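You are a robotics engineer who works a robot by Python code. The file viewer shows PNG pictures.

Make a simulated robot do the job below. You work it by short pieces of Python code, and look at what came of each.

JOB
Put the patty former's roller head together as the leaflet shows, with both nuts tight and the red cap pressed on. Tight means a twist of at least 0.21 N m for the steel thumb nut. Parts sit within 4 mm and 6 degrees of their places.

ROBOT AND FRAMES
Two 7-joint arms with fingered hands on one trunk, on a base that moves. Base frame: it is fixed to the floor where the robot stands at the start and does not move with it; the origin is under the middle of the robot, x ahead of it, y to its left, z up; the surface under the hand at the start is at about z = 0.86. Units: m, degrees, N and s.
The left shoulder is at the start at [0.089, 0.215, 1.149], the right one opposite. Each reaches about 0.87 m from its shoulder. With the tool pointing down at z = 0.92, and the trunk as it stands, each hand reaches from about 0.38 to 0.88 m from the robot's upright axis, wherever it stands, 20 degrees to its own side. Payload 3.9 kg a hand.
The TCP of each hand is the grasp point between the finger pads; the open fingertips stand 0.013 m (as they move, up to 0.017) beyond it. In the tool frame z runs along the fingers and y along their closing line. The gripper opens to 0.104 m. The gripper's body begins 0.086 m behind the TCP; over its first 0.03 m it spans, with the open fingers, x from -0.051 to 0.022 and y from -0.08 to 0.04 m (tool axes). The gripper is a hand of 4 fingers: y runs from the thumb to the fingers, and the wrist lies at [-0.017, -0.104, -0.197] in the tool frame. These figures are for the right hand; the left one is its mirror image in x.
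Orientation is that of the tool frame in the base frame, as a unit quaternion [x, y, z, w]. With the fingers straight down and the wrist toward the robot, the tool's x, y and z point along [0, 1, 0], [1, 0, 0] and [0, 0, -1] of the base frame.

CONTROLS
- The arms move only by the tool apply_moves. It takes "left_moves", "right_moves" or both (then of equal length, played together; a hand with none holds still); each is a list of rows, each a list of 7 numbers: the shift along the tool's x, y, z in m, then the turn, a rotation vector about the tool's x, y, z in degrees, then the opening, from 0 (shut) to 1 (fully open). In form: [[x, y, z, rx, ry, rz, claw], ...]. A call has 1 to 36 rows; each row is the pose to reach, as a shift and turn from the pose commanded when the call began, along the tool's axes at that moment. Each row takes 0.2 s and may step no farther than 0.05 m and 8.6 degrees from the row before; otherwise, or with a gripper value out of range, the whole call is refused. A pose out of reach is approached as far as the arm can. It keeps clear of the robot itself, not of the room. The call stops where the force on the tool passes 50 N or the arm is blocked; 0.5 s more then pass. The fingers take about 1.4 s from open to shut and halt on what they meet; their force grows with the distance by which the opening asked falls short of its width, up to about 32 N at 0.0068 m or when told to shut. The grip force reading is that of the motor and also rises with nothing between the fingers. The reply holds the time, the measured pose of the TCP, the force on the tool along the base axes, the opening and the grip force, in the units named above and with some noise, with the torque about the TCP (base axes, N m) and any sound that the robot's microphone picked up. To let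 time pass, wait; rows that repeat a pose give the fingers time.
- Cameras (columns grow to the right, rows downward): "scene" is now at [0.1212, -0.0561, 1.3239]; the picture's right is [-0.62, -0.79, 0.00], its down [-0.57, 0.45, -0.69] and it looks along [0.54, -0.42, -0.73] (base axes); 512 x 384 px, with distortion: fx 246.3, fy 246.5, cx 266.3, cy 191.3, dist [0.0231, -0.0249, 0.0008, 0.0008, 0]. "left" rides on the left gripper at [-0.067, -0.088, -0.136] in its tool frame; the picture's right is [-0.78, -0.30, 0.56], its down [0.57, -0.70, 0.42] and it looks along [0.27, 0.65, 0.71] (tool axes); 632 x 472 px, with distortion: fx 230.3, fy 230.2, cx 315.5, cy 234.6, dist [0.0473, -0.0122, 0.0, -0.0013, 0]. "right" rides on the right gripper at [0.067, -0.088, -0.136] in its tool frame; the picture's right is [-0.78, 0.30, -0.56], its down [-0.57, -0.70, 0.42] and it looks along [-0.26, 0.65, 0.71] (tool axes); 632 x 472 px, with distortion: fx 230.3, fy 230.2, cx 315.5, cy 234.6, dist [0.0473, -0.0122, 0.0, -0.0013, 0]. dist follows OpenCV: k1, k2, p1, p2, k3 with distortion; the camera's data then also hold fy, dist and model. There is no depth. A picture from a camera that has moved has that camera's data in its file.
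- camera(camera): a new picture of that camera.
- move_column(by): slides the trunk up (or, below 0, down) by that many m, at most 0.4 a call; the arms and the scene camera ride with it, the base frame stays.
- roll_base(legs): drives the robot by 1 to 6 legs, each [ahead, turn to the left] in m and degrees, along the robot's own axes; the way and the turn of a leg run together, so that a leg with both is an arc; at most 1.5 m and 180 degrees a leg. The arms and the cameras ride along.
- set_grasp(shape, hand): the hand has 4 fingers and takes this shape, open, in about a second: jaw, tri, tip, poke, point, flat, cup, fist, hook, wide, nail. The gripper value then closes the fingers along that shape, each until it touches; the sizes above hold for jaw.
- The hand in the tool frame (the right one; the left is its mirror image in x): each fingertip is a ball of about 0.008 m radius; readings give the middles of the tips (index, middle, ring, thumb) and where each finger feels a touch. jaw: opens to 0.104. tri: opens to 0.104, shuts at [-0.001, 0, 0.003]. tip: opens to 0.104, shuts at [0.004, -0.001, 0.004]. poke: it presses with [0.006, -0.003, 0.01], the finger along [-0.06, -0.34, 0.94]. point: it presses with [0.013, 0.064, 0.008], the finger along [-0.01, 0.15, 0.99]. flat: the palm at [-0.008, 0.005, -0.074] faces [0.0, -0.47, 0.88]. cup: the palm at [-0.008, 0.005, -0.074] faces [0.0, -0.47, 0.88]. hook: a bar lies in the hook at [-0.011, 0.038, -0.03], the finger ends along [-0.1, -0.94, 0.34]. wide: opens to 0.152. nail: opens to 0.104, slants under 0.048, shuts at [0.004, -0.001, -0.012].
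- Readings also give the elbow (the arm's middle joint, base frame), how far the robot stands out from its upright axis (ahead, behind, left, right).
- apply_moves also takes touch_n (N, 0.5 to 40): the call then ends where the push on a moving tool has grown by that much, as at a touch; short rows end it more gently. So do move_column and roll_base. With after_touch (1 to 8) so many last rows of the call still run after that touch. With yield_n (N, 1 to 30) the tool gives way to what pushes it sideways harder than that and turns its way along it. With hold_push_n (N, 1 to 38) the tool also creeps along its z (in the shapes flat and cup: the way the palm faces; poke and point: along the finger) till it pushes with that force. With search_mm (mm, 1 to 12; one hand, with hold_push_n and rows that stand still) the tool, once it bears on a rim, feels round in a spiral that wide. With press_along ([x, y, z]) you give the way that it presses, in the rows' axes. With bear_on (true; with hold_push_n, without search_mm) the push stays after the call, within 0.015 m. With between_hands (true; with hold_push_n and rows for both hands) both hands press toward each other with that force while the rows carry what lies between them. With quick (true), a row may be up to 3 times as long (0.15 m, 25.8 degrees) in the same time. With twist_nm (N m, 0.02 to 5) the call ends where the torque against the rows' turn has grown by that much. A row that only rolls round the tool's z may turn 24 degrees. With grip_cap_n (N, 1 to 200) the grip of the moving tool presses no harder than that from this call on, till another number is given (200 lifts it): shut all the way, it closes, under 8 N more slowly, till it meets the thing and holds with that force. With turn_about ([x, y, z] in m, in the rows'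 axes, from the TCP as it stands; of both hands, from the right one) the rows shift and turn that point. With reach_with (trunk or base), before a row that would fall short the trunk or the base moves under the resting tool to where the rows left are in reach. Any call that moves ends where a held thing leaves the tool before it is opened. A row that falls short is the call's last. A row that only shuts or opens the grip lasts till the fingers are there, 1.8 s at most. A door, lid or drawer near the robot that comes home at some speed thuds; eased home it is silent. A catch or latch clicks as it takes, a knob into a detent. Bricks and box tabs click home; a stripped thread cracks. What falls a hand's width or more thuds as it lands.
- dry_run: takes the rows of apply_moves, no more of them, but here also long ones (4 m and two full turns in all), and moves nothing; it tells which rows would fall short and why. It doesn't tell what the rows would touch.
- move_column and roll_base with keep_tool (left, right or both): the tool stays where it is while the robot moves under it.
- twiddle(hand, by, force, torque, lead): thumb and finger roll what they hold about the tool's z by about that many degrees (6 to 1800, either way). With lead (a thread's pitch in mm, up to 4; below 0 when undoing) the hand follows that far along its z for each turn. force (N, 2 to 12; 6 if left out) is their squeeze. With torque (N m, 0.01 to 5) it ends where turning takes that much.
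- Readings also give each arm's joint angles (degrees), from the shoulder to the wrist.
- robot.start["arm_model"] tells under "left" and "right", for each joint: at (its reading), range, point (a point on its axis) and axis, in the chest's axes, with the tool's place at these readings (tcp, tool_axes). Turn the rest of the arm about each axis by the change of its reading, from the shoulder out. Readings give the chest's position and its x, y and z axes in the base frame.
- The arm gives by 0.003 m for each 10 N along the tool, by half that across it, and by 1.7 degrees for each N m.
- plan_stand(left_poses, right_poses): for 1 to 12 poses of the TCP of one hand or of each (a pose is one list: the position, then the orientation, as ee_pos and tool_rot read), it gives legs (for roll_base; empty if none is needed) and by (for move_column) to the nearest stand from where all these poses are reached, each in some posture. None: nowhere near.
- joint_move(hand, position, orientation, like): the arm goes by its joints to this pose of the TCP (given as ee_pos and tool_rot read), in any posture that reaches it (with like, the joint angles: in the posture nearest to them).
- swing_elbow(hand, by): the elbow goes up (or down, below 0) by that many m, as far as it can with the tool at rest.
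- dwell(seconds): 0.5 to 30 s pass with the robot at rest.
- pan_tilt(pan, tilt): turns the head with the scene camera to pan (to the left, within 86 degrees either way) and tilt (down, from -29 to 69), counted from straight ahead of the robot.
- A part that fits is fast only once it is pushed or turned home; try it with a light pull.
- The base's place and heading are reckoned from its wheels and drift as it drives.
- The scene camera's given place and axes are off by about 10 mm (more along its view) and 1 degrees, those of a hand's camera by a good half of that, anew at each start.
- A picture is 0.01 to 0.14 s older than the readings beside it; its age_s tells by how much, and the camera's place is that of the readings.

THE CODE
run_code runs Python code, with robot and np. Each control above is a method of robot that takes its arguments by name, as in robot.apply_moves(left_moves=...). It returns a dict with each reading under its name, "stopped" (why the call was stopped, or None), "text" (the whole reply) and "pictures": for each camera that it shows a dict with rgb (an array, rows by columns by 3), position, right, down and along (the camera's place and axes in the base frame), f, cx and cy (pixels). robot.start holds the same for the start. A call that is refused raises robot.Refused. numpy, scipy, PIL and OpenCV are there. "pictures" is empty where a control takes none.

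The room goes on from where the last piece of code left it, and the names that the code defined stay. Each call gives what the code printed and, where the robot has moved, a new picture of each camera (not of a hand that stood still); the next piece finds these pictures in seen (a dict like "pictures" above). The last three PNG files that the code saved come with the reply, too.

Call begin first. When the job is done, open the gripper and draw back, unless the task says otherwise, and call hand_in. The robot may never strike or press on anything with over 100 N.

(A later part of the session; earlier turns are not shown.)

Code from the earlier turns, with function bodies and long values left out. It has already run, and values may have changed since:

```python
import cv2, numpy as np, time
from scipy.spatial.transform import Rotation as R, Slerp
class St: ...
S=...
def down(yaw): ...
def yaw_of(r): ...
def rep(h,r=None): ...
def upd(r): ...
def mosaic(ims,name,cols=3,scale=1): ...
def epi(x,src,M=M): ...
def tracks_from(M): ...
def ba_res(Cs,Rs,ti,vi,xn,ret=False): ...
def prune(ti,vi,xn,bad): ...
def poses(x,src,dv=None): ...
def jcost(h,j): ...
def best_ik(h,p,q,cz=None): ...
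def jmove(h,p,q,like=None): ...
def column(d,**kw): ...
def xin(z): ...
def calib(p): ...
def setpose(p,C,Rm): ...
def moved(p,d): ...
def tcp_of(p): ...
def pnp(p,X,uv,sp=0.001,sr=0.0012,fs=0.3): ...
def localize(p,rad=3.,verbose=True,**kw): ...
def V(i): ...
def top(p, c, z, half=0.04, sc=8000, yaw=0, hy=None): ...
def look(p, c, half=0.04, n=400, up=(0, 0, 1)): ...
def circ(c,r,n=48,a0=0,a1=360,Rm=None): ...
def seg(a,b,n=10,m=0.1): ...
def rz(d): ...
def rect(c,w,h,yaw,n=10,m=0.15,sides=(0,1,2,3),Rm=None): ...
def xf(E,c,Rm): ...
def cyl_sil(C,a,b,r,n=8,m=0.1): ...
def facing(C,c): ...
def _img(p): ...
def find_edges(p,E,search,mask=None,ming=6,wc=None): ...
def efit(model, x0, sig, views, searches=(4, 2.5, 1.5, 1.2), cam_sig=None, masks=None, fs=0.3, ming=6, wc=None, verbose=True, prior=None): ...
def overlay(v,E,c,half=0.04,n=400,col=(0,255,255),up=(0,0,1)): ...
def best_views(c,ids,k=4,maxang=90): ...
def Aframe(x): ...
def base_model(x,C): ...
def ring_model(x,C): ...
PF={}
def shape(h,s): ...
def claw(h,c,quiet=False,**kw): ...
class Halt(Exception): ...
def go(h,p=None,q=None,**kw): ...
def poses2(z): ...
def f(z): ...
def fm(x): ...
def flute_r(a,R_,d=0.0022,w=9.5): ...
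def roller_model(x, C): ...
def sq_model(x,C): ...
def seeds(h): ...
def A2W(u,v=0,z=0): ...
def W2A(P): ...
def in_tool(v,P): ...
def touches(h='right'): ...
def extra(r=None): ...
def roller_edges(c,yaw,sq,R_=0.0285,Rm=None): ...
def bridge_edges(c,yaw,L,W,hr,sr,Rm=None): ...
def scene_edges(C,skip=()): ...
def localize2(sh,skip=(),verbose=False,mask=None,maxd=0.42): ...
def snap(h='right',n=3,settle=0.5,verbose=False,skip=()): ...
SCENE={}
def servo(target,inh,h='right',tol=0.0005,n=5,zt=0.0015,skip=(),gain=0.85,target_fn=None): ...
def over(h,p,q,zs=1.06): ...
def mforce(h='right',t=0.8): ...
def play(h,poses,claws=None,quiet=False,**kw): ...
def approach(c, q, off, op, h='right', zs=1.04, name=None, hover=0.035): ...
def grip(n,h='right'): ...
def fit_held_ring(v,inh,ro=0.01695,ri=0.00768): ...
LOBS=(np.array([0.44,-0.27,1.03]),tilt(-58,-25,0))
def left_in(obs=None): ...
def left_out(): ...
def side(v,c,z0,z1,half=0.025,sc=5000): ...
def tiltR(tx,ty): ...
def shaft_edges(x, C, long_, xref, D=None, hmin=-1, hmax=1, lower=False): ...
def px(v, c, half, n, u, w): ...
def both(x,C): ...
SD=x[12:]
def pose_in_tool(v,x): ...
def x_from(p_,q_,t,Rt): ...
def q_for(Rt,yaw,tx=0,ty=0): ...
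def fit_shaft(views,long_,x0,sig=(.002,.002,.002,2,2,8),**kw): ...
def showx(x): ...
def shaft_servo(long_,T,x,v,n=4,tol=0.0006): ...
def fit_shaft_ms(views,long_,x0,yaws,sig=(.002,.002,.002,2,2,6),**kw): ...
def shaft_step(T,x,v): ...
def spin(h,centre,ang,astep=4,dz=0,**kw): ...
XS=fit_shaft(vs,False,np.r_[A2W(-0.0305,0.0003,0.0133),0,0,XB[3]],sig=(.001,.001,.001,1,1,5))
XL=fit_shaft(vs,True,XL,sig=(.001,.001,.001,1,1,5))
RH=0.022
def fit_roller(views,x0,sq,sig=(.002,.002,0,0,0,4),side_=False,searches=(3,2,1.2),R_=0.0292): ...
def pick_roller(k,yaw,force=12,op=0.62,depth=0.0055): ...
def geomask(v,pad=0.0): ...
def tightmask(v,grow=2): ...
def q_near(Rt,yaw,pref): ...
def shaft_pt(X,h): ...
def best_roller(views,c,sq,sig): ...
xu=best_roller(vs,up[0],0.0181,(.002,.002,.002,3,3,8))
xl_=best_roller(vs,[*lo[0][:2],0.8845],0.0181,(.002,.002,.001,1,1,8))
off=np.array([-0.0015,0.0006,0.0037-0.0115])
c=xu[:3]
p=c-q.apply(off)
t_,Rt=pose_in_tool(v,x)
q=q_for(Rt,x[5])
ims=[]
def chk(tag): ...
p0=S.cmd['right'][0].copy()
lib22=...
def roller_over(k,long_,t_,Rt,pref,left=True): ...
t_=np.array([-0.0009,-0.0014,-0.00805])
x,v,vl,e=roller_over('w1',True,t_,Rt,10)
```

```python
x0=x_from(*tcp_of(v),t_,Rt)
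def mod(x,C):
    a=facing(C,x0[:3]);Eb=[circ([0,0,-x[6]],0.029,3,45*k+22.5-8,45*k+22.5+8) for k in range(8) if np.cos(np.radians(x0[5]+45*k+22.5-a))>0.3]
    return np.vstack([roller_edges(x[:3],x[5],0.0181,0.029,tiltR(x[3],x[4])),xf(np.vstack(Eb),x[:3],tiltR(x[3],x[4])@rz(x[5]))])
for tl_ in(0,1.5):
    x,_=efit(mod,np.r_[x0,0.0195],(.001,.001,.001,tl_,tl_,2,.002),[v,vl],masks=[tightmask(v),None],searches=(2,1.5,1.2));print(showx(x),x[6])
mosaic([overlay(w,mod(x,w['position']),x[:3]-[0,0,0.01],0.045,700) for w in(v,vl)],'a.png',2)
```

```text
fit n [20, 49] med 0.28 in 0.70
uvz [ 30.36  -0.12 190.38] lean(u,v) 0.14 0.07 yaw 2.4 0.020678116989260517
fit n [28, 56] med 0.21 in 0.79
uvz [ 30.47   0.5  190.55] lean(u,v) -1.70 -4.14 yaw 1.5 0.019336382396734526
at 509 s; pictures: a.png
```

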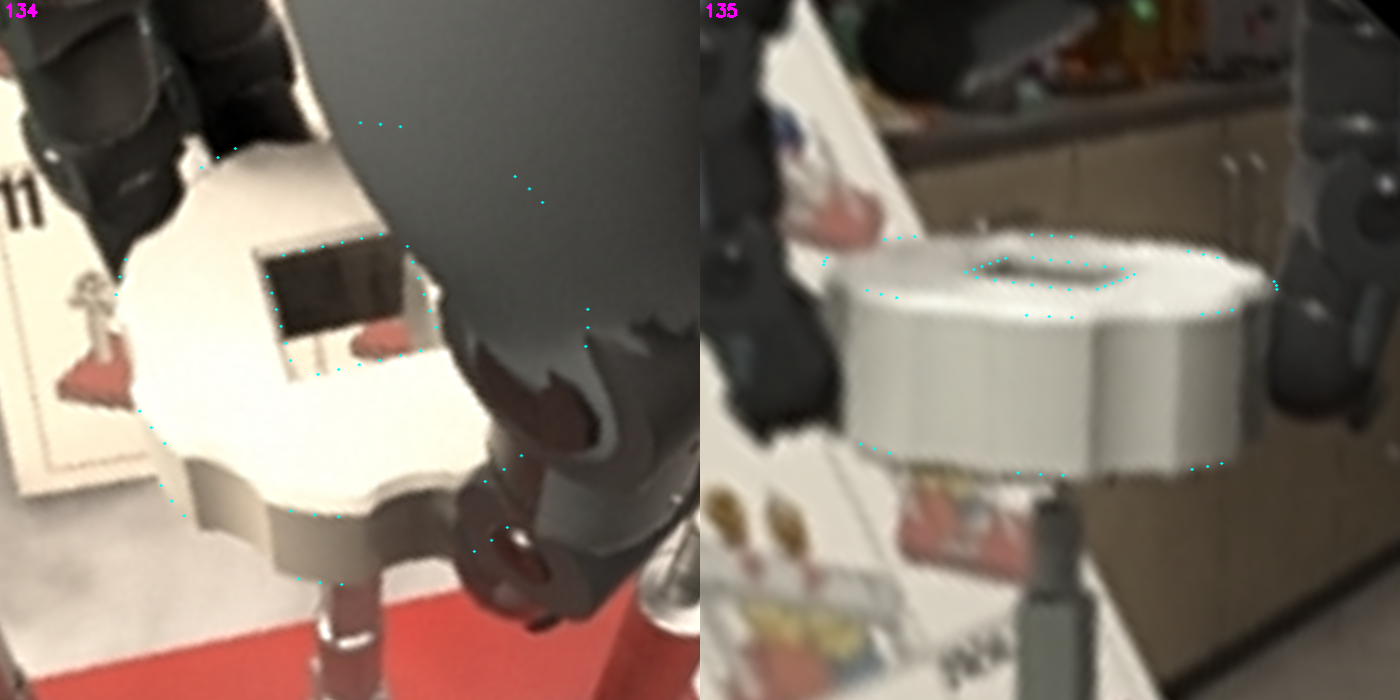

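```python
RH=0.021
p_,q_=tcp_of(v);dz=(shaft_pt(XL,SD[13])[2]-0.068)-p_[2];print(dz)
r=go('right',S.cmd['right'][0]+[0,0,dz],step=0.005,touch_n=2.5,ease=False);rep('right');print(mforce(t=0.5))
v=snap(settle=0);vl=snap('left',settle=0);x0=x_from(*tcp_of(v),t_,Rt);print(showx(x0))
X=fit_shaft([v,vl],True,XL,sig=(.0005,.0005,.0003,1,1,3),hmax=0.07);print(showx(X))
mosaic([overlay(w,[roller_edges(x0[:3],x0[5],0.0181,0.029),shaft_edges(X,w['position'],True,X)],x0[:3],0.085,700) for w in(v,vl)],'a.png',2)
```

```text
-0.08868589173766828
right t=513.2 pos [ 0.3782 -0.5714  0.9782] yaw 8.4 z [-0.002  0.007 -1.   ] F [-0.8, 0.2, -0.8] T [-0.03, 0.01, 0.02] w 0.0499 g 9.0 stop: None
[ 0.1  -0.17 -0.38]
uvz [ 30.97  -1.26 103.81] lean(u,v) 0.35 0.11 yaw 1.8
fit n [46, 79] med 0.19 in 0.85
uvz [30.18 -0.44 12.99] lean(u,v) -0.55 -0.49 yaw 1.6
at 514 s; pictures: scene, right, a.png
```

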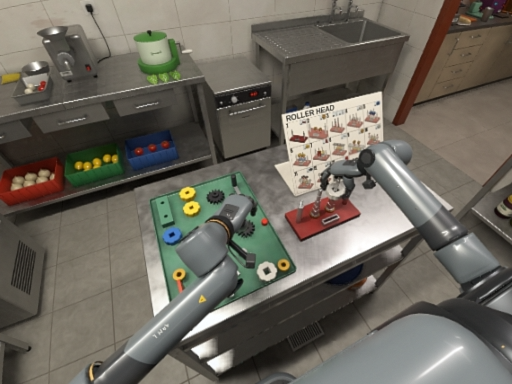

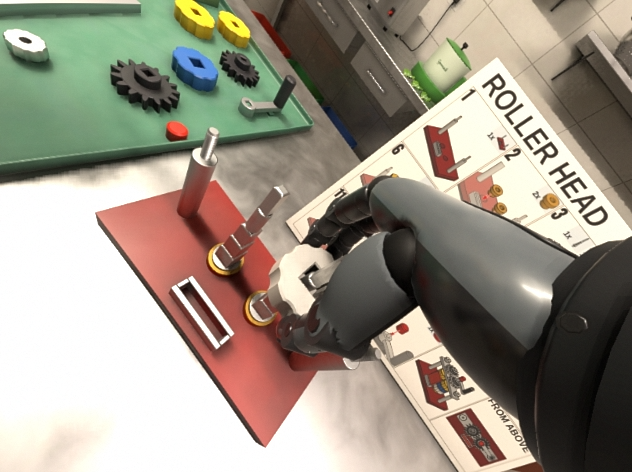

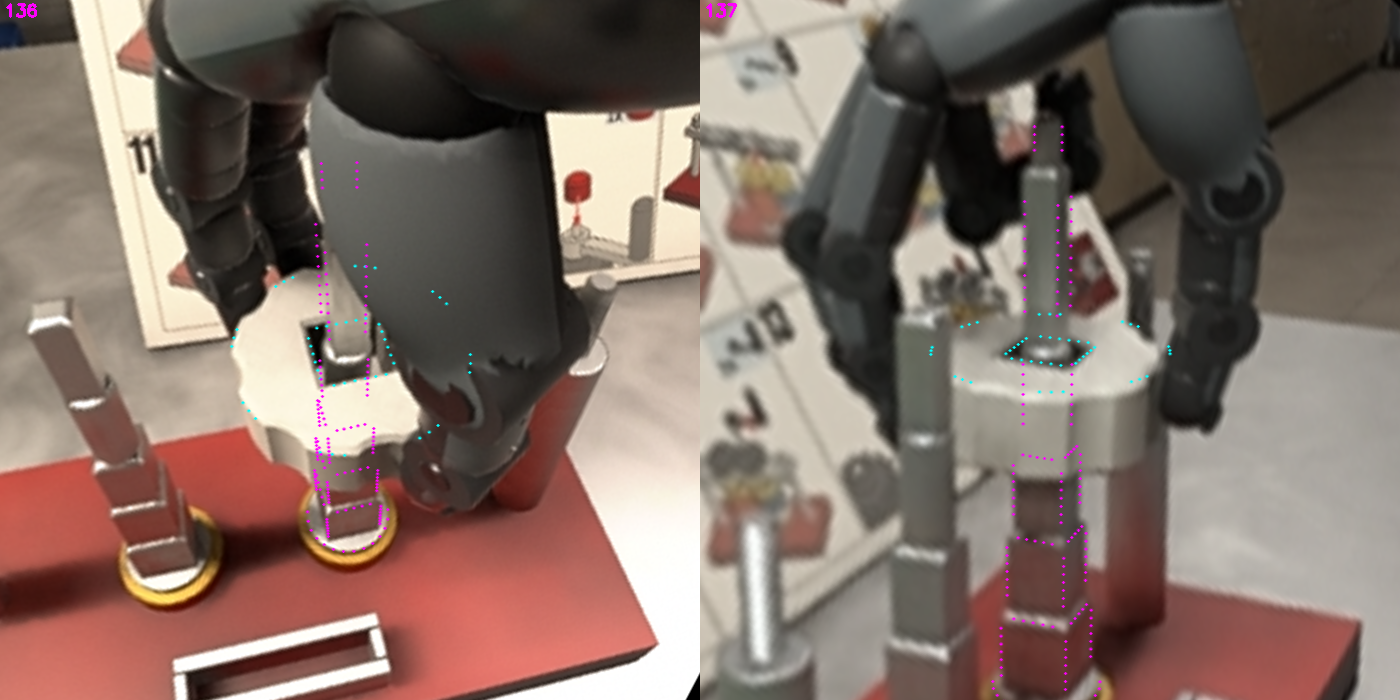

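```python
e=shaft_pt(XL,0.08)-x0[:3];e[2]=0
r=go('right',S.cmd['right'][0]+e+[0,0,-0.008],step=0.002,touch_n=2.5,ease=False);rep('right')
if r['stopped']: go('right',S.cmd['right'][0]+[0,0,0.002])
v=snap();x0=x_from(*tcp_of(v),t_,Rt);print(showx(x0))
claw('right',0.0,grip_cap_n=3)
r=claw('right',0.64);print(extra())
v=snap();vl=snap('left',settle=0)
mosaic([overlay(w,roller_edges(shaft_pt(XL,RH),XL[5],0.0181,0.029),A2W(0.03,0,0.06),0.085,700) for w in(v,vl)],'a.png',2)
```

```text
right t=515.1 pos [ 0.3799 -0.5723  0.9674] yaw 8.3 z [-0.001  0.008 -1.   ] F [-0.7, 0.3, -1.1] T [0.02, 0.01, -0.01] w 0.0499 g 9.3 stop: None
uvz [29.7   0.14 94.66] lean(u,v) 0.20 0.05 yaw 1.8
right t=516.2 pos [ 0.3799 -0.5724  0.9677] yaw 8.3 z [-0.001  0.008 -1.   ] F [-0.2, -0.4, -0.4] T [-0.02, 0.02, 0.02] w 0.0512 g 3.9 stop: None
right t=517.6 pos [ 0.38   -0.5725  0.9675] yaw 8.4 z [-0.002  0.007 -1.   ] F [0.6, 0.7, -0.1] T [-0.01, 0.03, -0.02] w 0.0693 g 0.0 stop: None
["right joints allow a turn about the tool's z of: [220.0, -160.0]"]
at 518 s; pictures: scene, right, a.png
```

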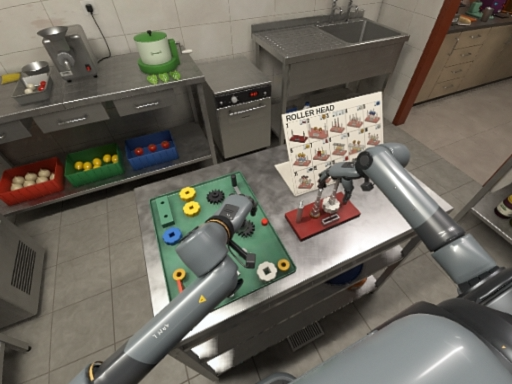

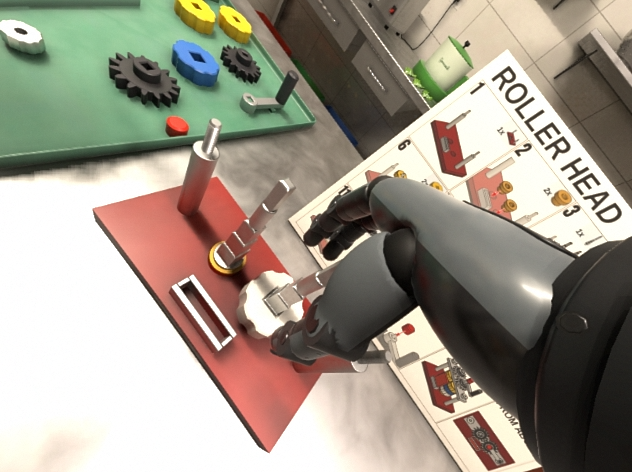

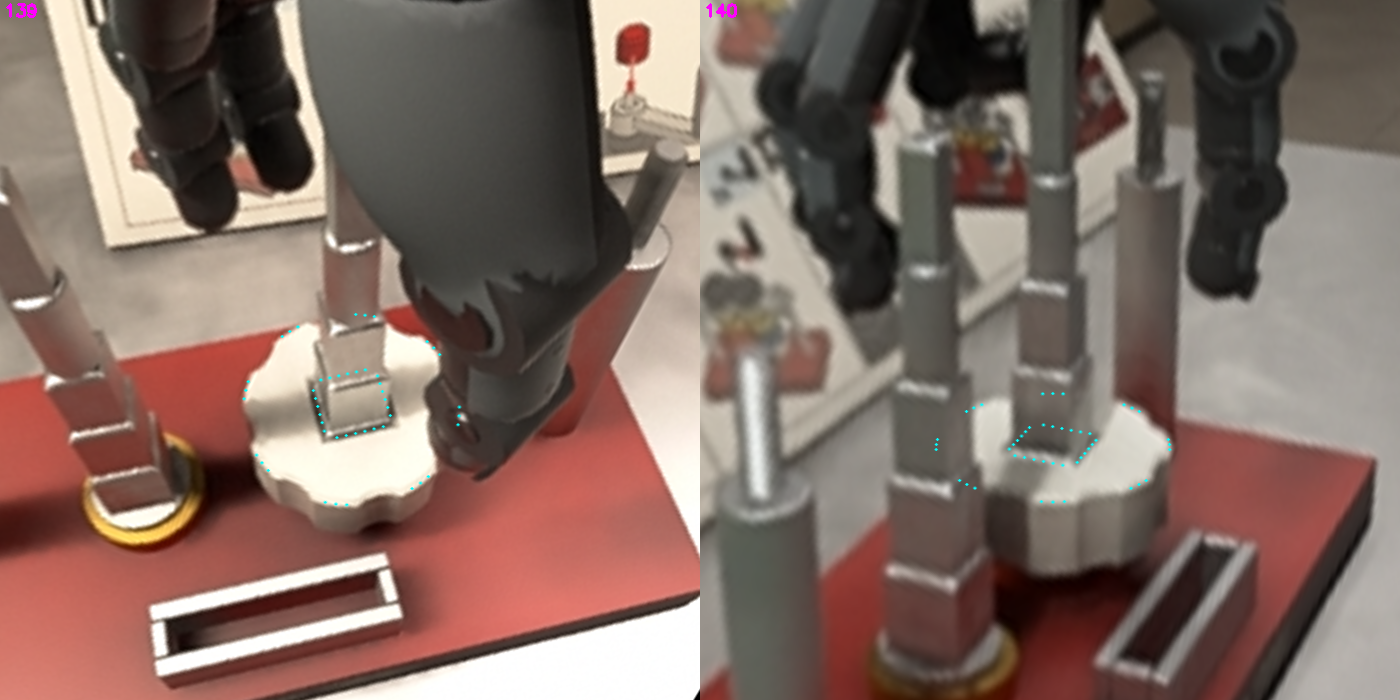

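```python
r=go('right',S.cmd['right'][0]+[0,0,0.115],step=0.012,touch_n=3);rep('right')
v=snap();vl=snap('left',settle=0)
XL=fit_shaft([v,vl],True,XL,sig=(.0005,.0005,.0003,1,1,3),hmin=0.024);print(showx(XL))
x=fit_roller([v,vl],np.r_[shaft_pt(XL,RH),0,0,XL[5]],0.0181,sig=(.001,.001,.002,0,0,3));print(showx(x))
left_out()
go('right',[0.45,-0.36,1.08],down(0))
r=shape('right','poke');print(r['right_fingertips'],r['right_gripper_width'])
r=upd(robot.dwell(seconds=1));print(r['right_fingertips'],r['right_gripper_width'],r['right_grasp_force'])
go('right',[0.40,-0.30,0.99],down(0));v=snap(verbose=True)
x=fit_roller([v,V(126)],np.r_[PF['w2'][:3],0,0,PF['w2'][3]],0.0181,sig=(.002,.002,0,0,0,4));print(x);PF['w2'][:3]=x[:3];PF['w2'][3]=x[5]
x=efit(ring_model,PF['bu3'],[.003,.003,0,0,0],[v,V(126)],masks=[tightmask(v),tightmask(V(126))],searches=(5,3,1.5))[0];print(x,PF['bu3']);PF['bu3']=x
SCENE['bu3']=(lambda x:lambda C:ring_model(x,C))(x.copy())
```

```text
right t=523.3 pos [ 0.3825 -0.5722  1.085 ] yaw 8.4 z [-0.002  0.007 -1.   ] F [0.8, 0.3, 0.1] T [0.03, 0.01, -0.01] w 0.0688 g 0.1 stop: None
fit n [101, 104] med 0.13 in 0.86
uvz [29.98 -0.39 14.8 ] lean(u,v) 0.13 0.04 yaw 2.1
fit n [43, 29] med 0.15 in 0.85
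uvz [30.12 -0.93 34.07] lean(u,v) 0.00 -0.00 yaw 4.0
[[0.0071, 0.0053, 0.0045], [-0.0109, -0.0031, -0.0439], [-0.0304, -0.0064, -0.0488], [0.0114, 0.001, -0.0366]] 0.0002
[[0.0068, -0.0009, 0.0029], [-0.0113, -0.004, -0.0447], [-0.0296, -0.0067, -0.0539], [0.0066, -0.0022, -0.04]] 0.0002 0.0
loc edges 480 sift 50 d [-1.13  0.19 -1.17] [ 0.1  -0.07 -0.02] med 0.18
fit n [48, 22] med 0.14 in 0.96
[  0.3459  -0.2572   0.8845   0.       0.     -11.8711]
fit n [52, 8] med 0.15 in 0.93
[ 0.3285 -0.3068  0.8869  0.0174  0.0074] [ 0.3286 -0.3066  0.8869  0.0174  0.0074]
at 536 s; pictures: scene, right, left
```

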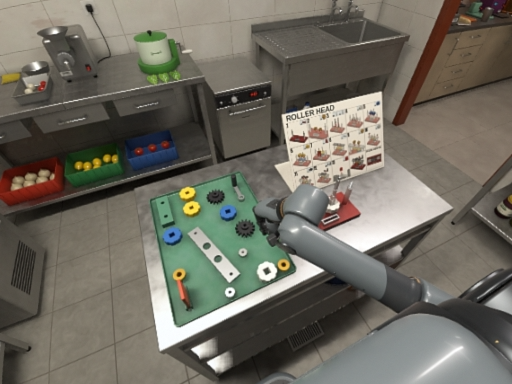

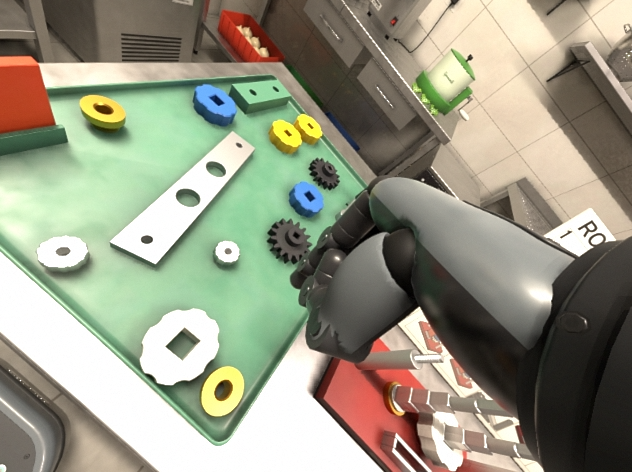

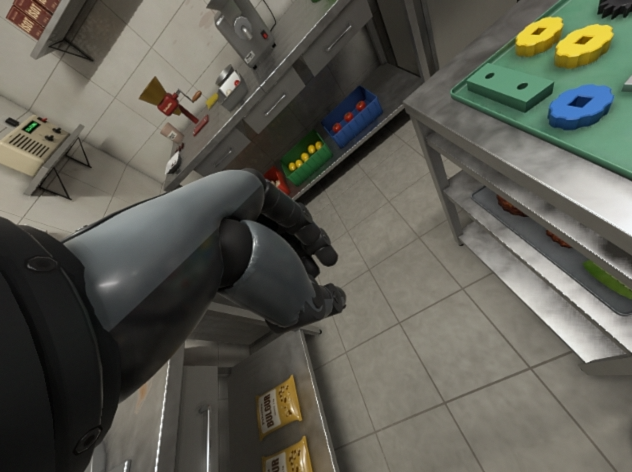

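```python
def drag(k,q,d,dz=0.001,pre=0.0):
    d=np.array(d,float);c=PF[k][:3].copy();c[2]=0.8845+dz;off=np.array(S.last['right_fingertips'][0]);SCENE.pop(k,None)
    c=c-d/np.linalg.norm(d)*pre
    p=c-q.apply(off)
    go('right',p+[0,0,0.04],q,step=0.025)
    go('right',p+[0,0,0.016],step=0.01)
    v,e=servo(c+[0,0,0.016],off,tol=0.0007,n=3,zt=0.001)
    r=go('right',S.cmd['right'][0]+e+[0,0,-0.016],step=0.003,touch_n=2,ease=False);rep('right')
    r=go('right',S.cmd['right'][0]+d,step=0.004,touch_n=5);rep('right')
    go('right',S.cmd['right'][0]-d/np.linalg.norm(d)*0.001+[0,0,0.012],step=0.004)
    go('right',S.cmd['right'][0]+[0.01,-0.015,0.06])
    v=snap();x=fit_roller([v],np.r_[PF[k][:3]+d*0.93,0,0,PF[k][3]],PF[k][4],sig=(.004,.004,0,0,0,6),searches=(5,3,2,1.2));print(x)
    mosaic([overlay(v,fit_roller.model(x,v['position']),x[:3],0.09,700)],'a.png',1)
    return x
fw=np.array([np.cos(np.radians(-15)),np.sin(np.radians(-15)),0]);rt=np.array([fw[1],-fw[0],0])
x=drag('w2',down(-12),fw*0.026)
```

```text
servo err [ 0.81 -0.91  0.09]
  servo err [ 0.58 -1.03 -0.07]
  servo err [-1.41  0.48  0.02]
right t=543.1 pos [ 0.345  -0.2657  0.8888] yaw -11.9 z [-0.002  0.009 -1.   ] F [0.0, -0.9, 0.0] T [0.01, 0.0, 0.03] w 0.0002 g 0.1 stop: None
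right t=545.2 pos [ 0.3698 -0.2709  0.8868] yaw -11.9 z [-0.002  0.009 -1.   ] F [0.4, 0.3, -0.1] T [-0.02, 0.0, -0.03] w 0.0002 g 0.0 stop: None
fit n [48] med 0.10 in 1.00
[ 0.3697 -0.2636  0.8845  0.      0.     -9.1174]
at 549 s; pictures: scene, right, a.png
```

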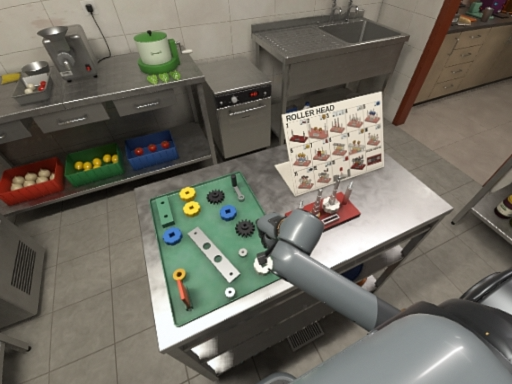

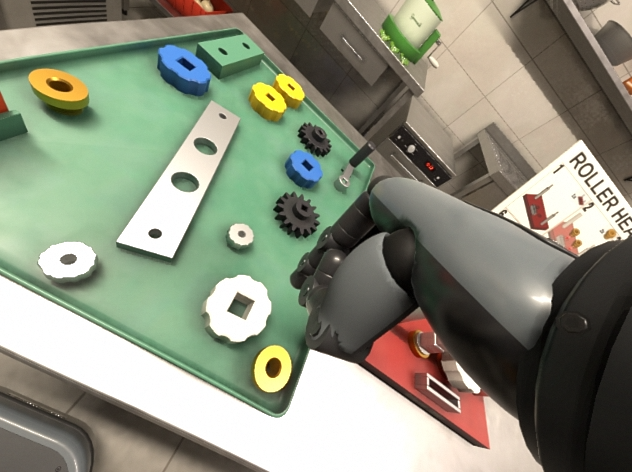

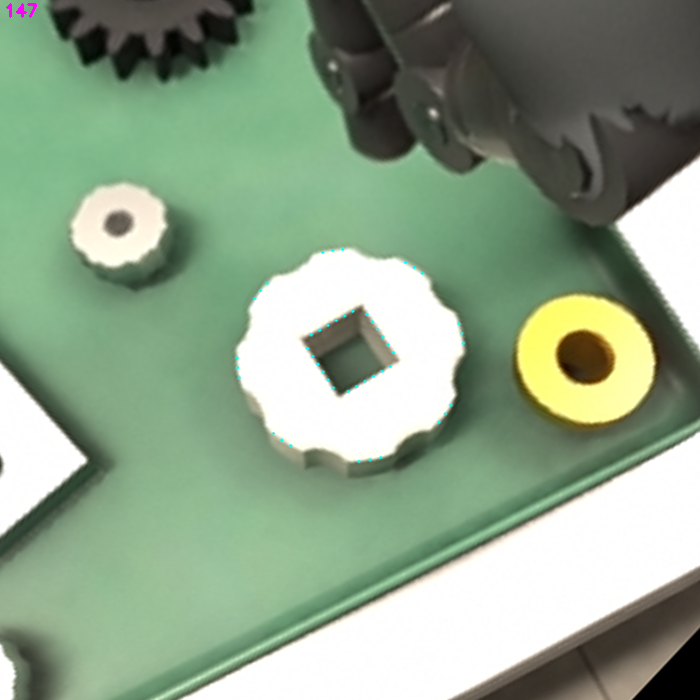

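```python
PF['w2'][:3]=x[:3];PF['w2'][3]=x[5]
def pick_roller(k,yaw,force=9,op=0.62,depth=0.0105,zs=0.96):
    c=PF[k][:3].copy();c[2]=0.8845
    v=approach(c,down(yaw),np.array([-0.0012,0.0,0.0037-depth]),op,name=k,zs=zs)
    x=fit_roller([v],np.r_[c,0,0,PF[k][3]],PF[k][4]);print('before',x,in_tool(v,x[:3])*1000)
    grip(force)
    v=snap(settle=0);x=fit_roller([v],x,PF[k][4]);t_,Rt=pose_in_tool(v,x);print('held',x,t_*1000)
    im1=overlay(v,fit_roller.model(x,v['position']),x[:3],0.06,400)
    r=go('right',S.cmd['right'][0]+[0,0,0.015],step=0.005)
    v=snap(settle=3);x0=x_from(*tcp_of(v),t_,Rt);x=fit_roller([v],x0,PF[k][4]);t_,Rt=pose_in_tool(v,x);print('lifted',x-x0,t_*1000,S.last['right_mean force'])
    mosaic([im1,overlay(v,fit_roller.model(x,v['position']),x[:3],0.06,400)],'a.png',2)
    return t_,Rt
shape('right','tri');upd(robot.dwell(seconds=0.5))
t_,Rt=pick_roller('w2',PF['w2'][3])
```

```text
servo err [-0.25 -1.04 -1.44]
  servo err [ 0.32 -0.4  -0.31]
  servo err [-1.22 -0.43  0.86]
  servo err [ 0.3  -0.07  0.48]
fit n [27] med 0.27 in 0.81
before [ 0.3698 -0.2634  0.8845  0.      0.     -8.8956] [-1.0537  0.322  -7.278 ]
grip w 0.0498 g 8.9 F [-0.33, -0.09, 0.04] touch [[0.008, 0.0266, 0.0041], [-0.0089, 0.0274, 0.004], None, [0.0011, -0.0281, 0.0037]] tips [[0.0102, 0.0318, 0.0044], [-0.0116, 0.0318, 0.0036], [-0.029, -0.0059, -0.0626], [-0.0001, -0.0347, 0.003]]
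fit n [26] med 0.25 in 0.81
held [ 0.3694 -0.2637  0.8845  0.      0.     -8.1275] [-1.3958  0.0889 -7.1008]
fit n [26] med 0.31 in 0.81
lifted [-0.0002  0.0004  0.      0.      0.      0.1191] [-1.0513 -0.149  -7.0976] [0.12, -0.07, -0.68]
at 565 s; pictures: scene, right, a.png
```

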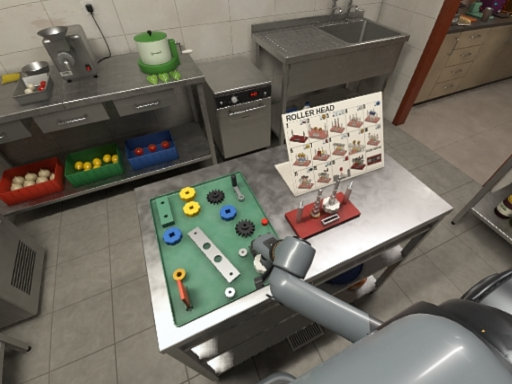

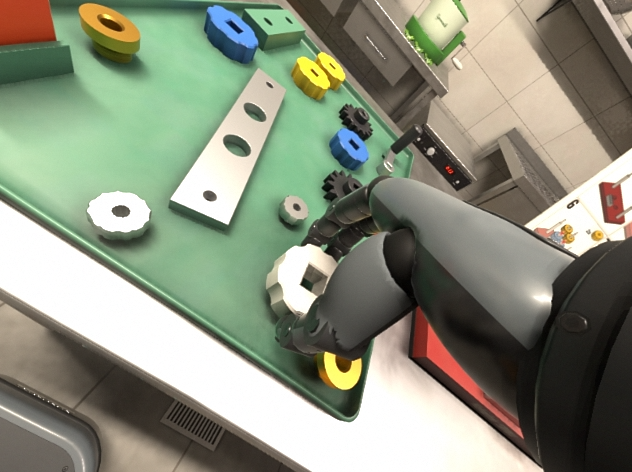

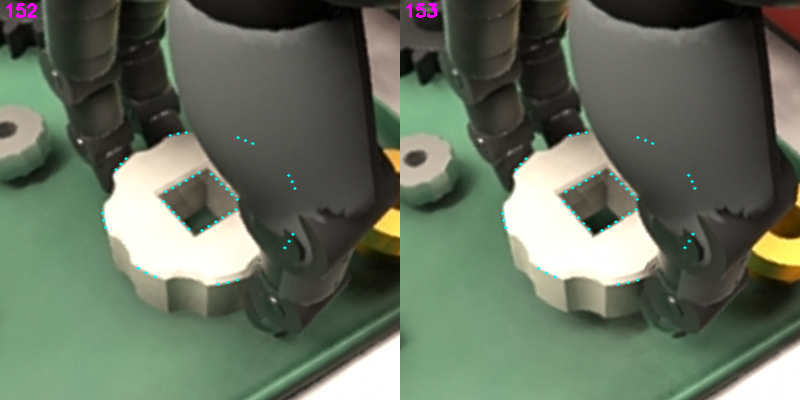

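```python
def roller_thread(k,long_,t_,Rt,v,depth=0.074):
    X=XL if long_ else XS;ht=SD[13] if long_ else SD[11]
    p_,q_=tcp_of(v);x0=x_from(p_,q_,t_,Rt);e=shaft_pt(X,ht)-x0[:3];e[2]=0
    dz=(shaft_pt(X,ht)[2]-depth+0.008)-p_[2]
    r=go('right',S.cmd['right'][0]+e+[0,0,-0.003],step=0.003,ease=False)
    r=go('right',S.cmd['right'][0]+[0,0,dz+0.003],step=0.005,touch_n=2.5,ease=False);rep('right')
    v=snap();x0=x_from(*tcp_of(v),t_,Rt);print(showx(x0),S.last['right_mean force'])
    if not r['stopped']:
        e=shaft_pt(X,0.06)-x0[:3];e[2]=(shaft_pt(X,ht)[2]-depth)-tcp_of(v)[0][2]
        r=go('right',S.cmd['right'][0]+e,step=0.002,touch_n=2.5,ease=False);rep('right')
        v=snap();x0=x_from(*tcp_of(v),t_,Rt);print(showx(x0),S.last['right_mean force'])
    vl=snap('left',settle=0)
    mosaic([overlay(w,[roller_edges(x0[:3],x0[5],PF[k][4],0.029)],x0[:3]+[0,0,0.02],0.09,600) for w in(v,vl)],'b.png',2)
    return r
x,v,vl,e=roller_over('w2',False,t_,Rt,-15)
r=roller_thread('w2',False,t_,Rt,v)
```

```text
tool yaw -15.795216607628008
  servo err [-0.61 -0.75  1.16]
  servo err [-0.11  0.24 -0.61]
fit n [30, 51] med 0.17 in 0.78
held   uvz [-30.46   0.08 160.42] lean(u,v) 0.06 0.31 yaw 0.4
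fitted uvz [-30.02   0.02 160.38] lean(u,v) -1.04 -0.18 yaw 0.1
shaft  uvz [-30.74   0.07  13.31] lean(u,v) 0.03 -0.06 yaw 0.2
right t=587.6 pos [ 0.3936 -0.5125  0.9467] yaw -15.7 z [-0.006  0.011 -1.   ] F [0.6, -0.1, -1.1] T [-0.01, -0.03, 0.01] w 0.0498 g 8.8 stop: None
uvz [-30.87  -1.32  72.77] lean(u,v) 0.06 0.33 yaw 0.4 [-0.44, -0.05, -0.05]
right t=589.4 pos [ 0.3942 -0.5121  0.9391] yaw -15.5 z [-0.006  0.011 -1.   ] F [-0.1, 1.1, -0.6] T [-0.01, -0.01, 0.01] w 0.0498 g 9.0 stop: None
uvz [-32.14  -0.14  64.96] lean(u,v) 0.05 0.30 yaw 0.4 [-0.12, -0.4, -0.65]
at 590 s; pictures: scene, right, left, a.png, b.png
```

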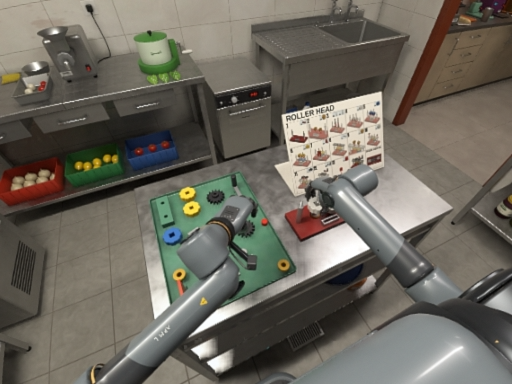

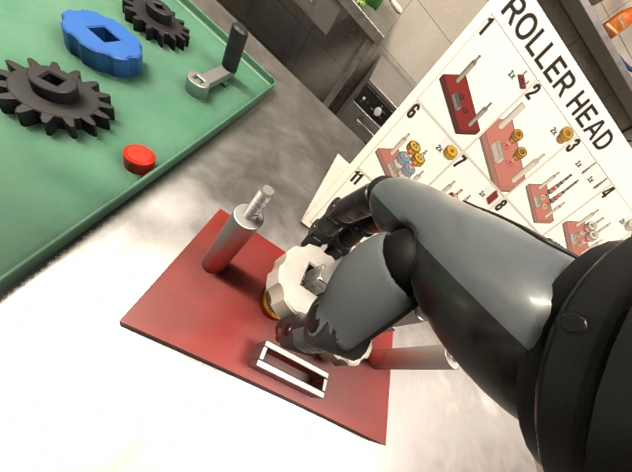

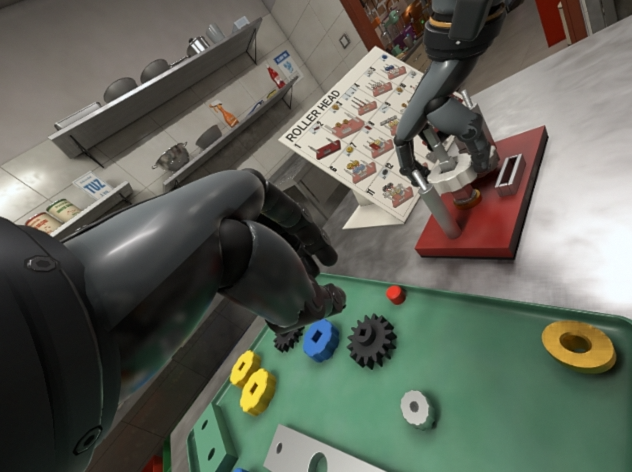

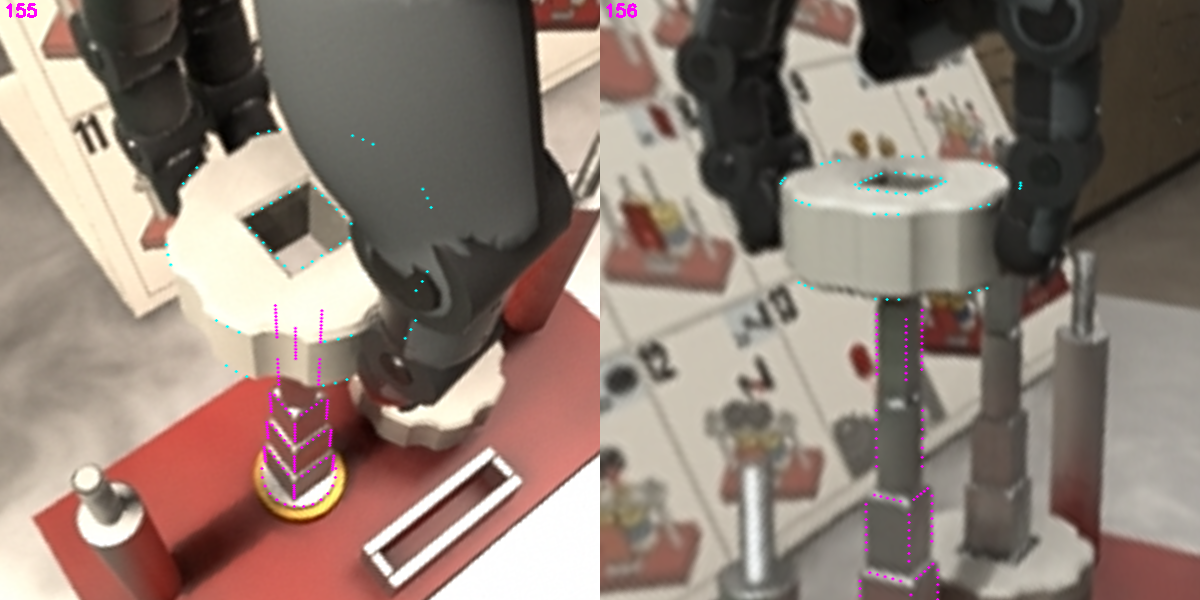

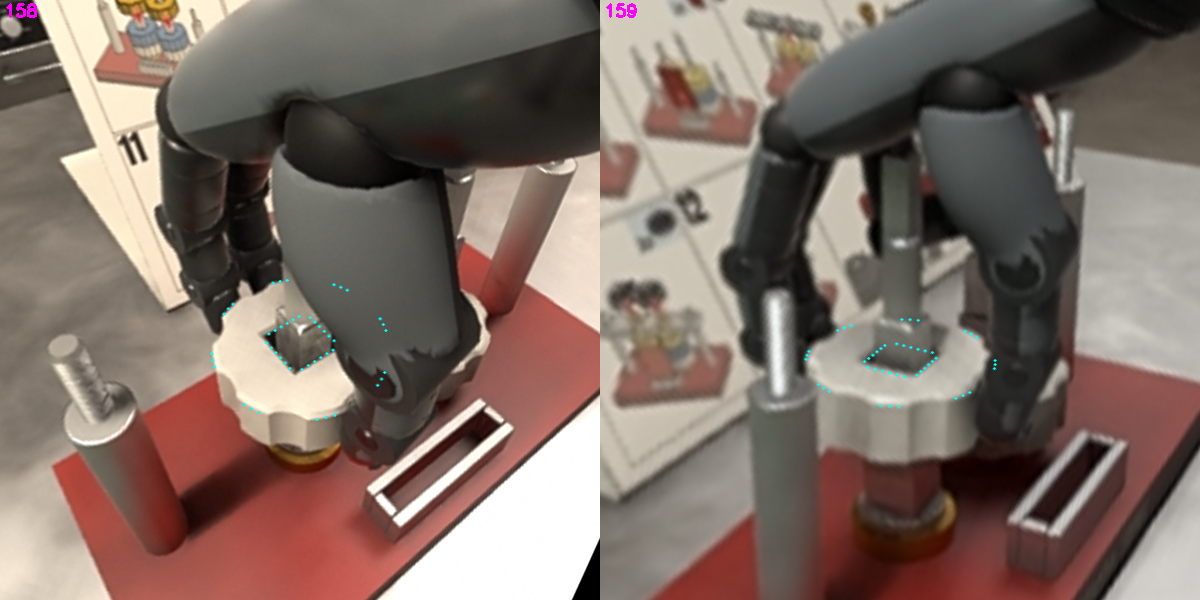

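```python
def roller_release(k,long_,level):
    global XL,XS
    claw('right',0.0,grip_cap_n=3,quiet=True)
    r=claw('right',0.63,quiet=True);print(extra()[1:])
    r=go('right',np.r_[S.cmd['right'][0][:2],1.085],step=0.012,touch_n=3)
    if r['stopped']: rep('right');raise Halt('touch going up')
    v=snap();vl=snap('left',settle=0);hm=0.0225*(level+1)+0.002
    XL=fit_shaft([v,vl],True,XL,sig=(.0004,.0004,0,1,1,3),hmin=hm);XS=fit_shaft([v,vl],False,XS,sig=(.0004,.0004,0,1,1,3),hmin=hm);print('L',showx(XL));print('S',showx(XS))
    X=XL if long_ else XS
    x=fit_roller([v,vl],np.r_[shaft_pt(X,0.0215*(level+1)),0,0,X[5]],PF[k][4],sig=(.001,.001,.002,0,0,3));print(k,showx(x))
    mosaic([overlay(w,roller_edges(x[:3],x[5],PF[k][4],0.029),A2W(0,0,0.06),0.1,700) for w in(v,vl)],'c.png',2)
    return x
XL[2]=XS[2]=A2W(0,0,0.0133)[2]
go('right',S.cmd['right'][0]+rt*0.0011,ease=False)
x=roller_release('w2',False,0)
```

```text
[]
fit n [0, 106] med 0.08 in 0.90
fit n [95, 90] med 0.15 in 0.84
L uvz [30.26 -0.45 13.3 ] lean(u,v) 2.38 1.11 yaw 2.1
S uvz [-30.15   0.39  13.3 ] lean(u,v) -0.28 -0.28 yaw -1.1
fit n [45, 33] med 0.23 in 0.77
w2 uvz [-30.99  -0.36  34.12] lean(u,v) 0.00 -0.00 yaw -3.3
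at 599 s; pictures: scene, right, c.png
```

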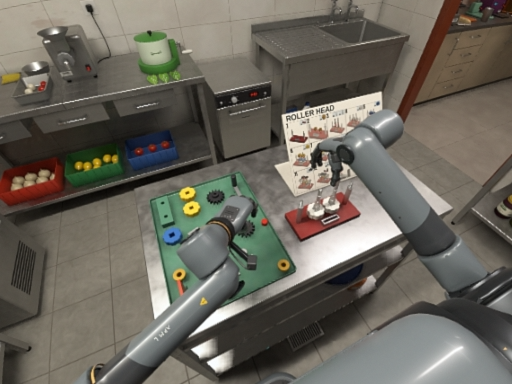

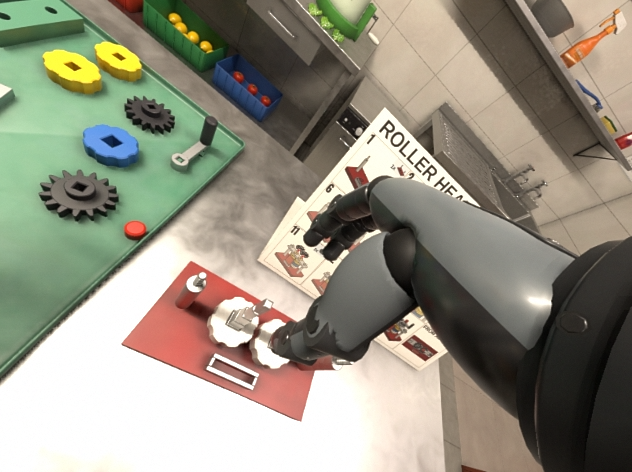

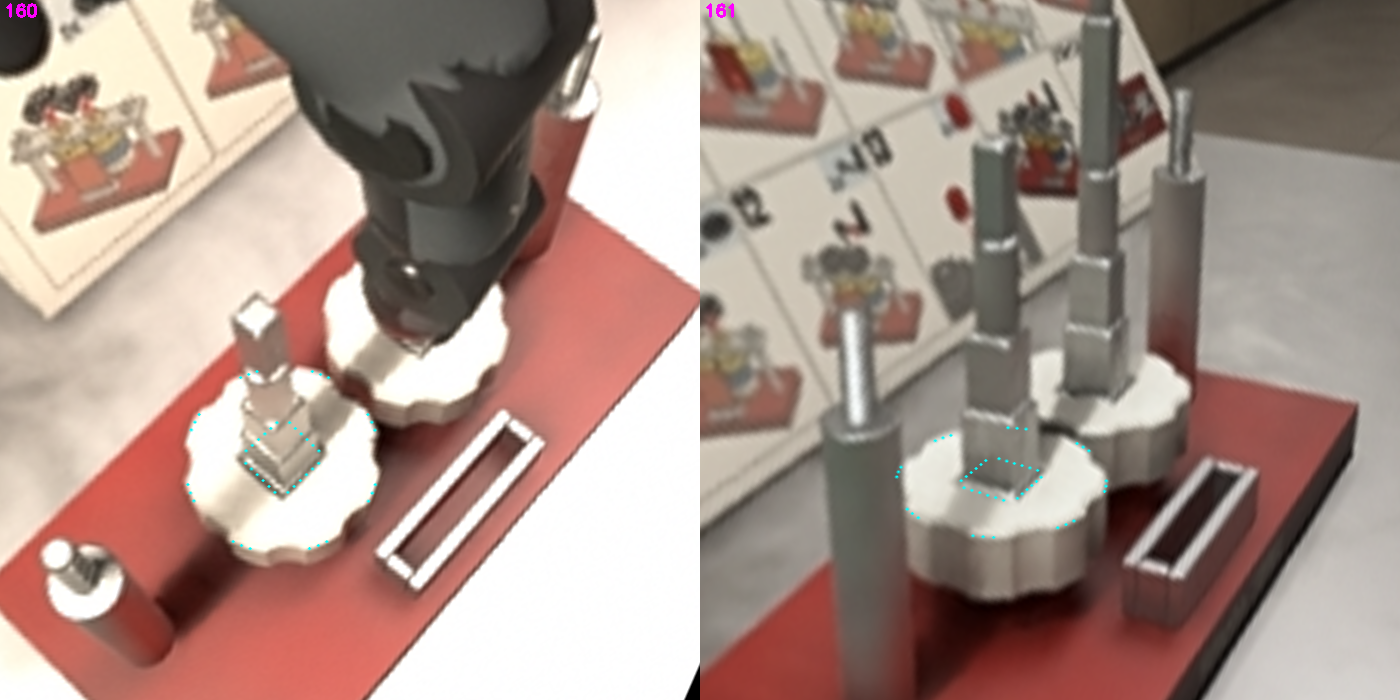

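```python
def inspect(level,left=True):
    global XL,XS
    vs=[snap('left',settle=0)] if left else []
    go('right',A2W(0.04,0.01,0.215),down(5));vs.append(snap())
    go('right',A2W(0.06,-0.05,0.20),down(-10));vs.append(snap())
    hm=0.0215*(level+1)+0.003
    XL=fit_shaft(vs,True,np.r_[XL[:3],0,0,XL[5]],sig=(.0004,.0004,0,1,1,3),hmin=hm);XS=fit_shaft(vs,False,np.r_[XS[:3],0,0,XS[5]],sig=(.0004,.0004,0,1,1,3),hmin=hm);print('L',showx(XL));print('S',showx(XS))
    return vs
def roller_release(k,long_,level):
    claw('right',0.0,grip_cap_n=3,quiet=True)
    r=claw('right',0.63,quiet=True);print(extra()[1:])
    r=go('right',np.r_[S.cmd['right'][0][:2],1.085],step=0.012,touch_n=3)
    if r['stopped']: rep('right');raise Halt('touch going up')
    vs=inspect(level)
    X=XL if long_ else XS
    x=fit_roller(vs,np.r_[shaft_pt(X,0.0215*(level+1)),0,0,X[5]],PF[k][4],sig=(.001,.001,.002,0,0,3));print(k,showx(x))
    mosaic([overlay(w,roller_edges(x[:3],x[5],PF[k][4],0.029),A2W(0,0,0.06),0.1,600) for w in vs],'c.png',3)
    return x
vs=inspect(0)
left_out()
go('right',[0.50,-0.33,1.08],down(0));column(-0.10)
t_,Rt=pick_roller('b2',PF['b2'][3]-90+27,zs=0.98)
```

```text
fit n [107, 109, 108] med 0.19 in 0.81
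fit n [92, 98, 100] med 0.18 in 0.86
L uvz [29.82 -0.82 13.3 ] lean(u,v) 0.17 0.14 yaw 1.0
S uvz [-30.82  -0.1   13.3 ] lean(u,v) 0.09 0.02 yaw 1.0
chest [0.0004, 0.0008, 1.2602] None
  servo err [-0.12 -0.84 -1.98]
right t=620.5 pos [ 0.6358 -0.0994  0.8828] yaw 22.8 z [ 0.011  0.002 -1.   ] F [-0.9, 1.0, -0.2] T [0.02, -0.02, 0.03] w 0.0661 g 0.1 stop: stopped in row 9 (right hand): the force on the tool changed by as much as was asked; the commanded pose now lies on the row's line, as far along as the tool got
Traceback (most recent call last):
  File "code78", line 23, in <module>
    t_,Rt=pick_roller('b2',PF['b2'][3]-90+27,zs=0.98)
          ~~~~~~~~~~~^^^^^^^^^^^^^^^^^^^^^^^^^^^^^^^^
  File "code75", line 5, in pick_roller
    v=approach(c,down(yaw),np.array([-0.0012,0.0,0.0037-depth]),op,name=k,zs=zs)
Halt: touch on the way down
at 620 s; pictures: scene, right, left
```

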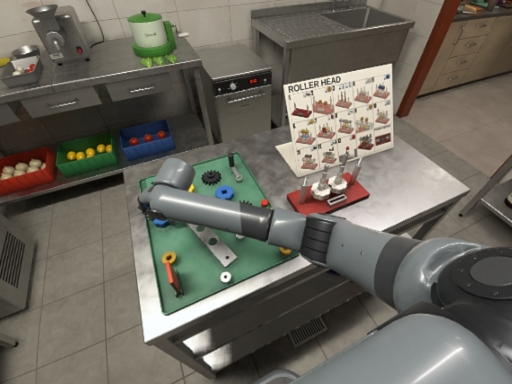

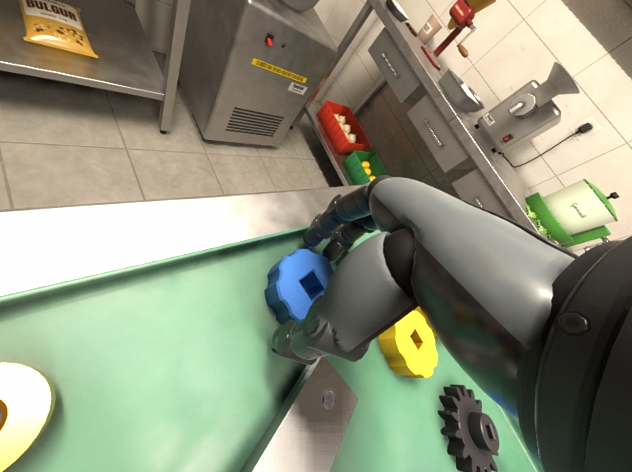

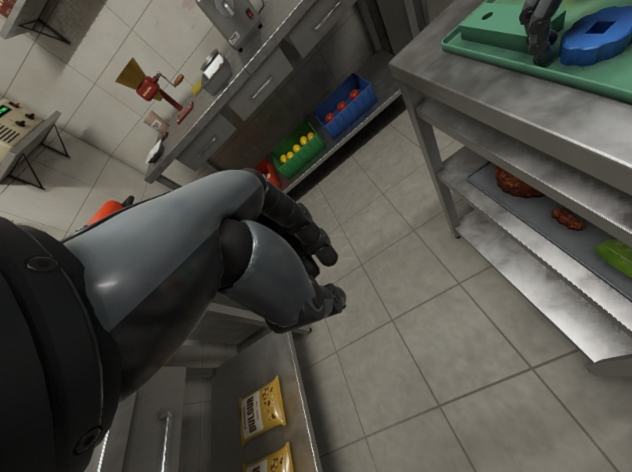

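```python
print(S.last.get('right_touch'),S.last['right_fingertips'])
q=S.cmd['right'][1]
go('right',S.cmd['right'][0]+q.apply([0,-0.0025,-0.002]),claw=0.575,hold=3)
c=PF['b2'][:3].copy();c[2]=0.8845;off=np.array([-0.0012,0.002,-0.0068])
v=snap();print(in_tool(v,c)*1000,S.last['right_fingertips'])
p_,q_=tcp_of(v);e=c-(p_+q_.apply(off))
r=go('right',S.cmd['right'][0]+e,step=0.002,touch_n=3,ease=False);rep('right')
v=snap();x=fit_roller([v],np.r_[c,0,0,PF['b2'][3]],PF['b2'][4]);print(x,in_tool(v,x[:3])*1000,S.last.get('right_touch'))
```

```text
[None, [-0.0148, 0.0563, -0.0018], None, None] [[0.0107, 0.0395, 0.0045], [-0.0115, 0.0394, 0.0044], [-0.0301, -0.0068, -0.0537], [0.0, -0.0408, 0.0024]]
[-1.6482  2.2619  1.0035] [[0.0101, 0.0375, 0.0043], [-0.0106, 0.0376, 0.0041], [-0.0301, -0.0068, -0.0537], [0.0001, -0.0387, 0.0028]]
right t=623.7 pos [ 0.6336 -0.1001  0.8768] yaw 22.7 z [ 0.007  0.003 -1.   ] F [-0.6, 0.8, 1.1] T [-0.01, 0.02, 0.06] w 0.0597 g 0.0 stop: stopped in row 4 (right hand): the force on the tool changed by as much as was asked; the commanded pose now lies on the row's line, as far along as the tool got
fit n [28] med 0.08 in 1.00
[ 0.6361 -0.1014  0.8845  0.      0.     85.631 ] [-2.1708  1.5087 -8.2108] [None, [-0.0159, 0.057, -0.0092], None, None]
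at 624 s; pictures: scene, right
```

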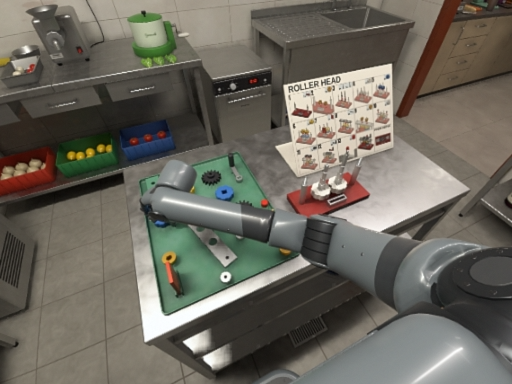

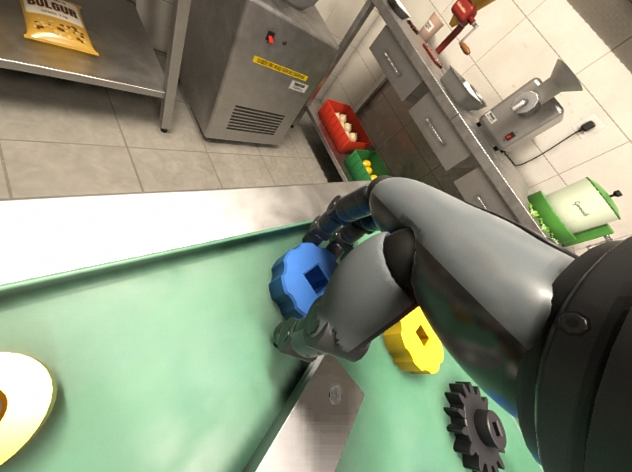

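```python
def grip_roller(k,x,force=9):
    grip(force)
    v=snap(settle=0);x=fit_roller([v],x,PF[k][4]);t_,Rt=pose_in_tool(v,x);print('held',x,t_*1000)
    im1=overlay(v,fit_roller.model(x,v['position']),x[:3],0.06,400)
    r=go('right',S.cmd['right'][0]+[0,0,0.015],step=0.005)
    v=snap(settle=3);x0=x_from(*tcp_of(v),t_,Rt);x=fit_roller([v],x0,PF[k][4]);t_,Rt=pose_in_tool(v,x);print('lifted',x-x0,t_*1000,S.last['right_mean force'])
    mosaic([im1,overlay(v,fit_roller.model(x,v['position']),x[:3],0.06,400)],'a.png',2)
    return t_,Rt
t_,Rt=grip_roller('b2',x)
```

```text
grip w 0.0511 g 8.9 F [-0.44, -0.57, 2.18] touch [[0.0074, 0.0266, 0.0035], [-0.01, 0.0274, 0.0037], None, [0.0013, -0.0313, 0.0046]] tips [[0.0092, 0.0329, 0.0045], [-0.0105, 0.0326, 0.0043], [-0.0302, -0.0068, -0.0595], [-0.0003, -0.0354, 0.003]]
fit n [26] med 0.06 in 1.00
held [ 0.6346 -0.1024  0.8845  0.      0.     84.7431] [-1.8823 -0.1469 -8.32  ]
fit n [26] med 0.06 in 1.00
lifted [-0.0002  0.0001  0.      0.      0.      0.0979] [-1.7612 -0.2835 -8.3211] [0.06, 0.0, -0.58]
at 630 s; pictures: scene, right, a.png
```

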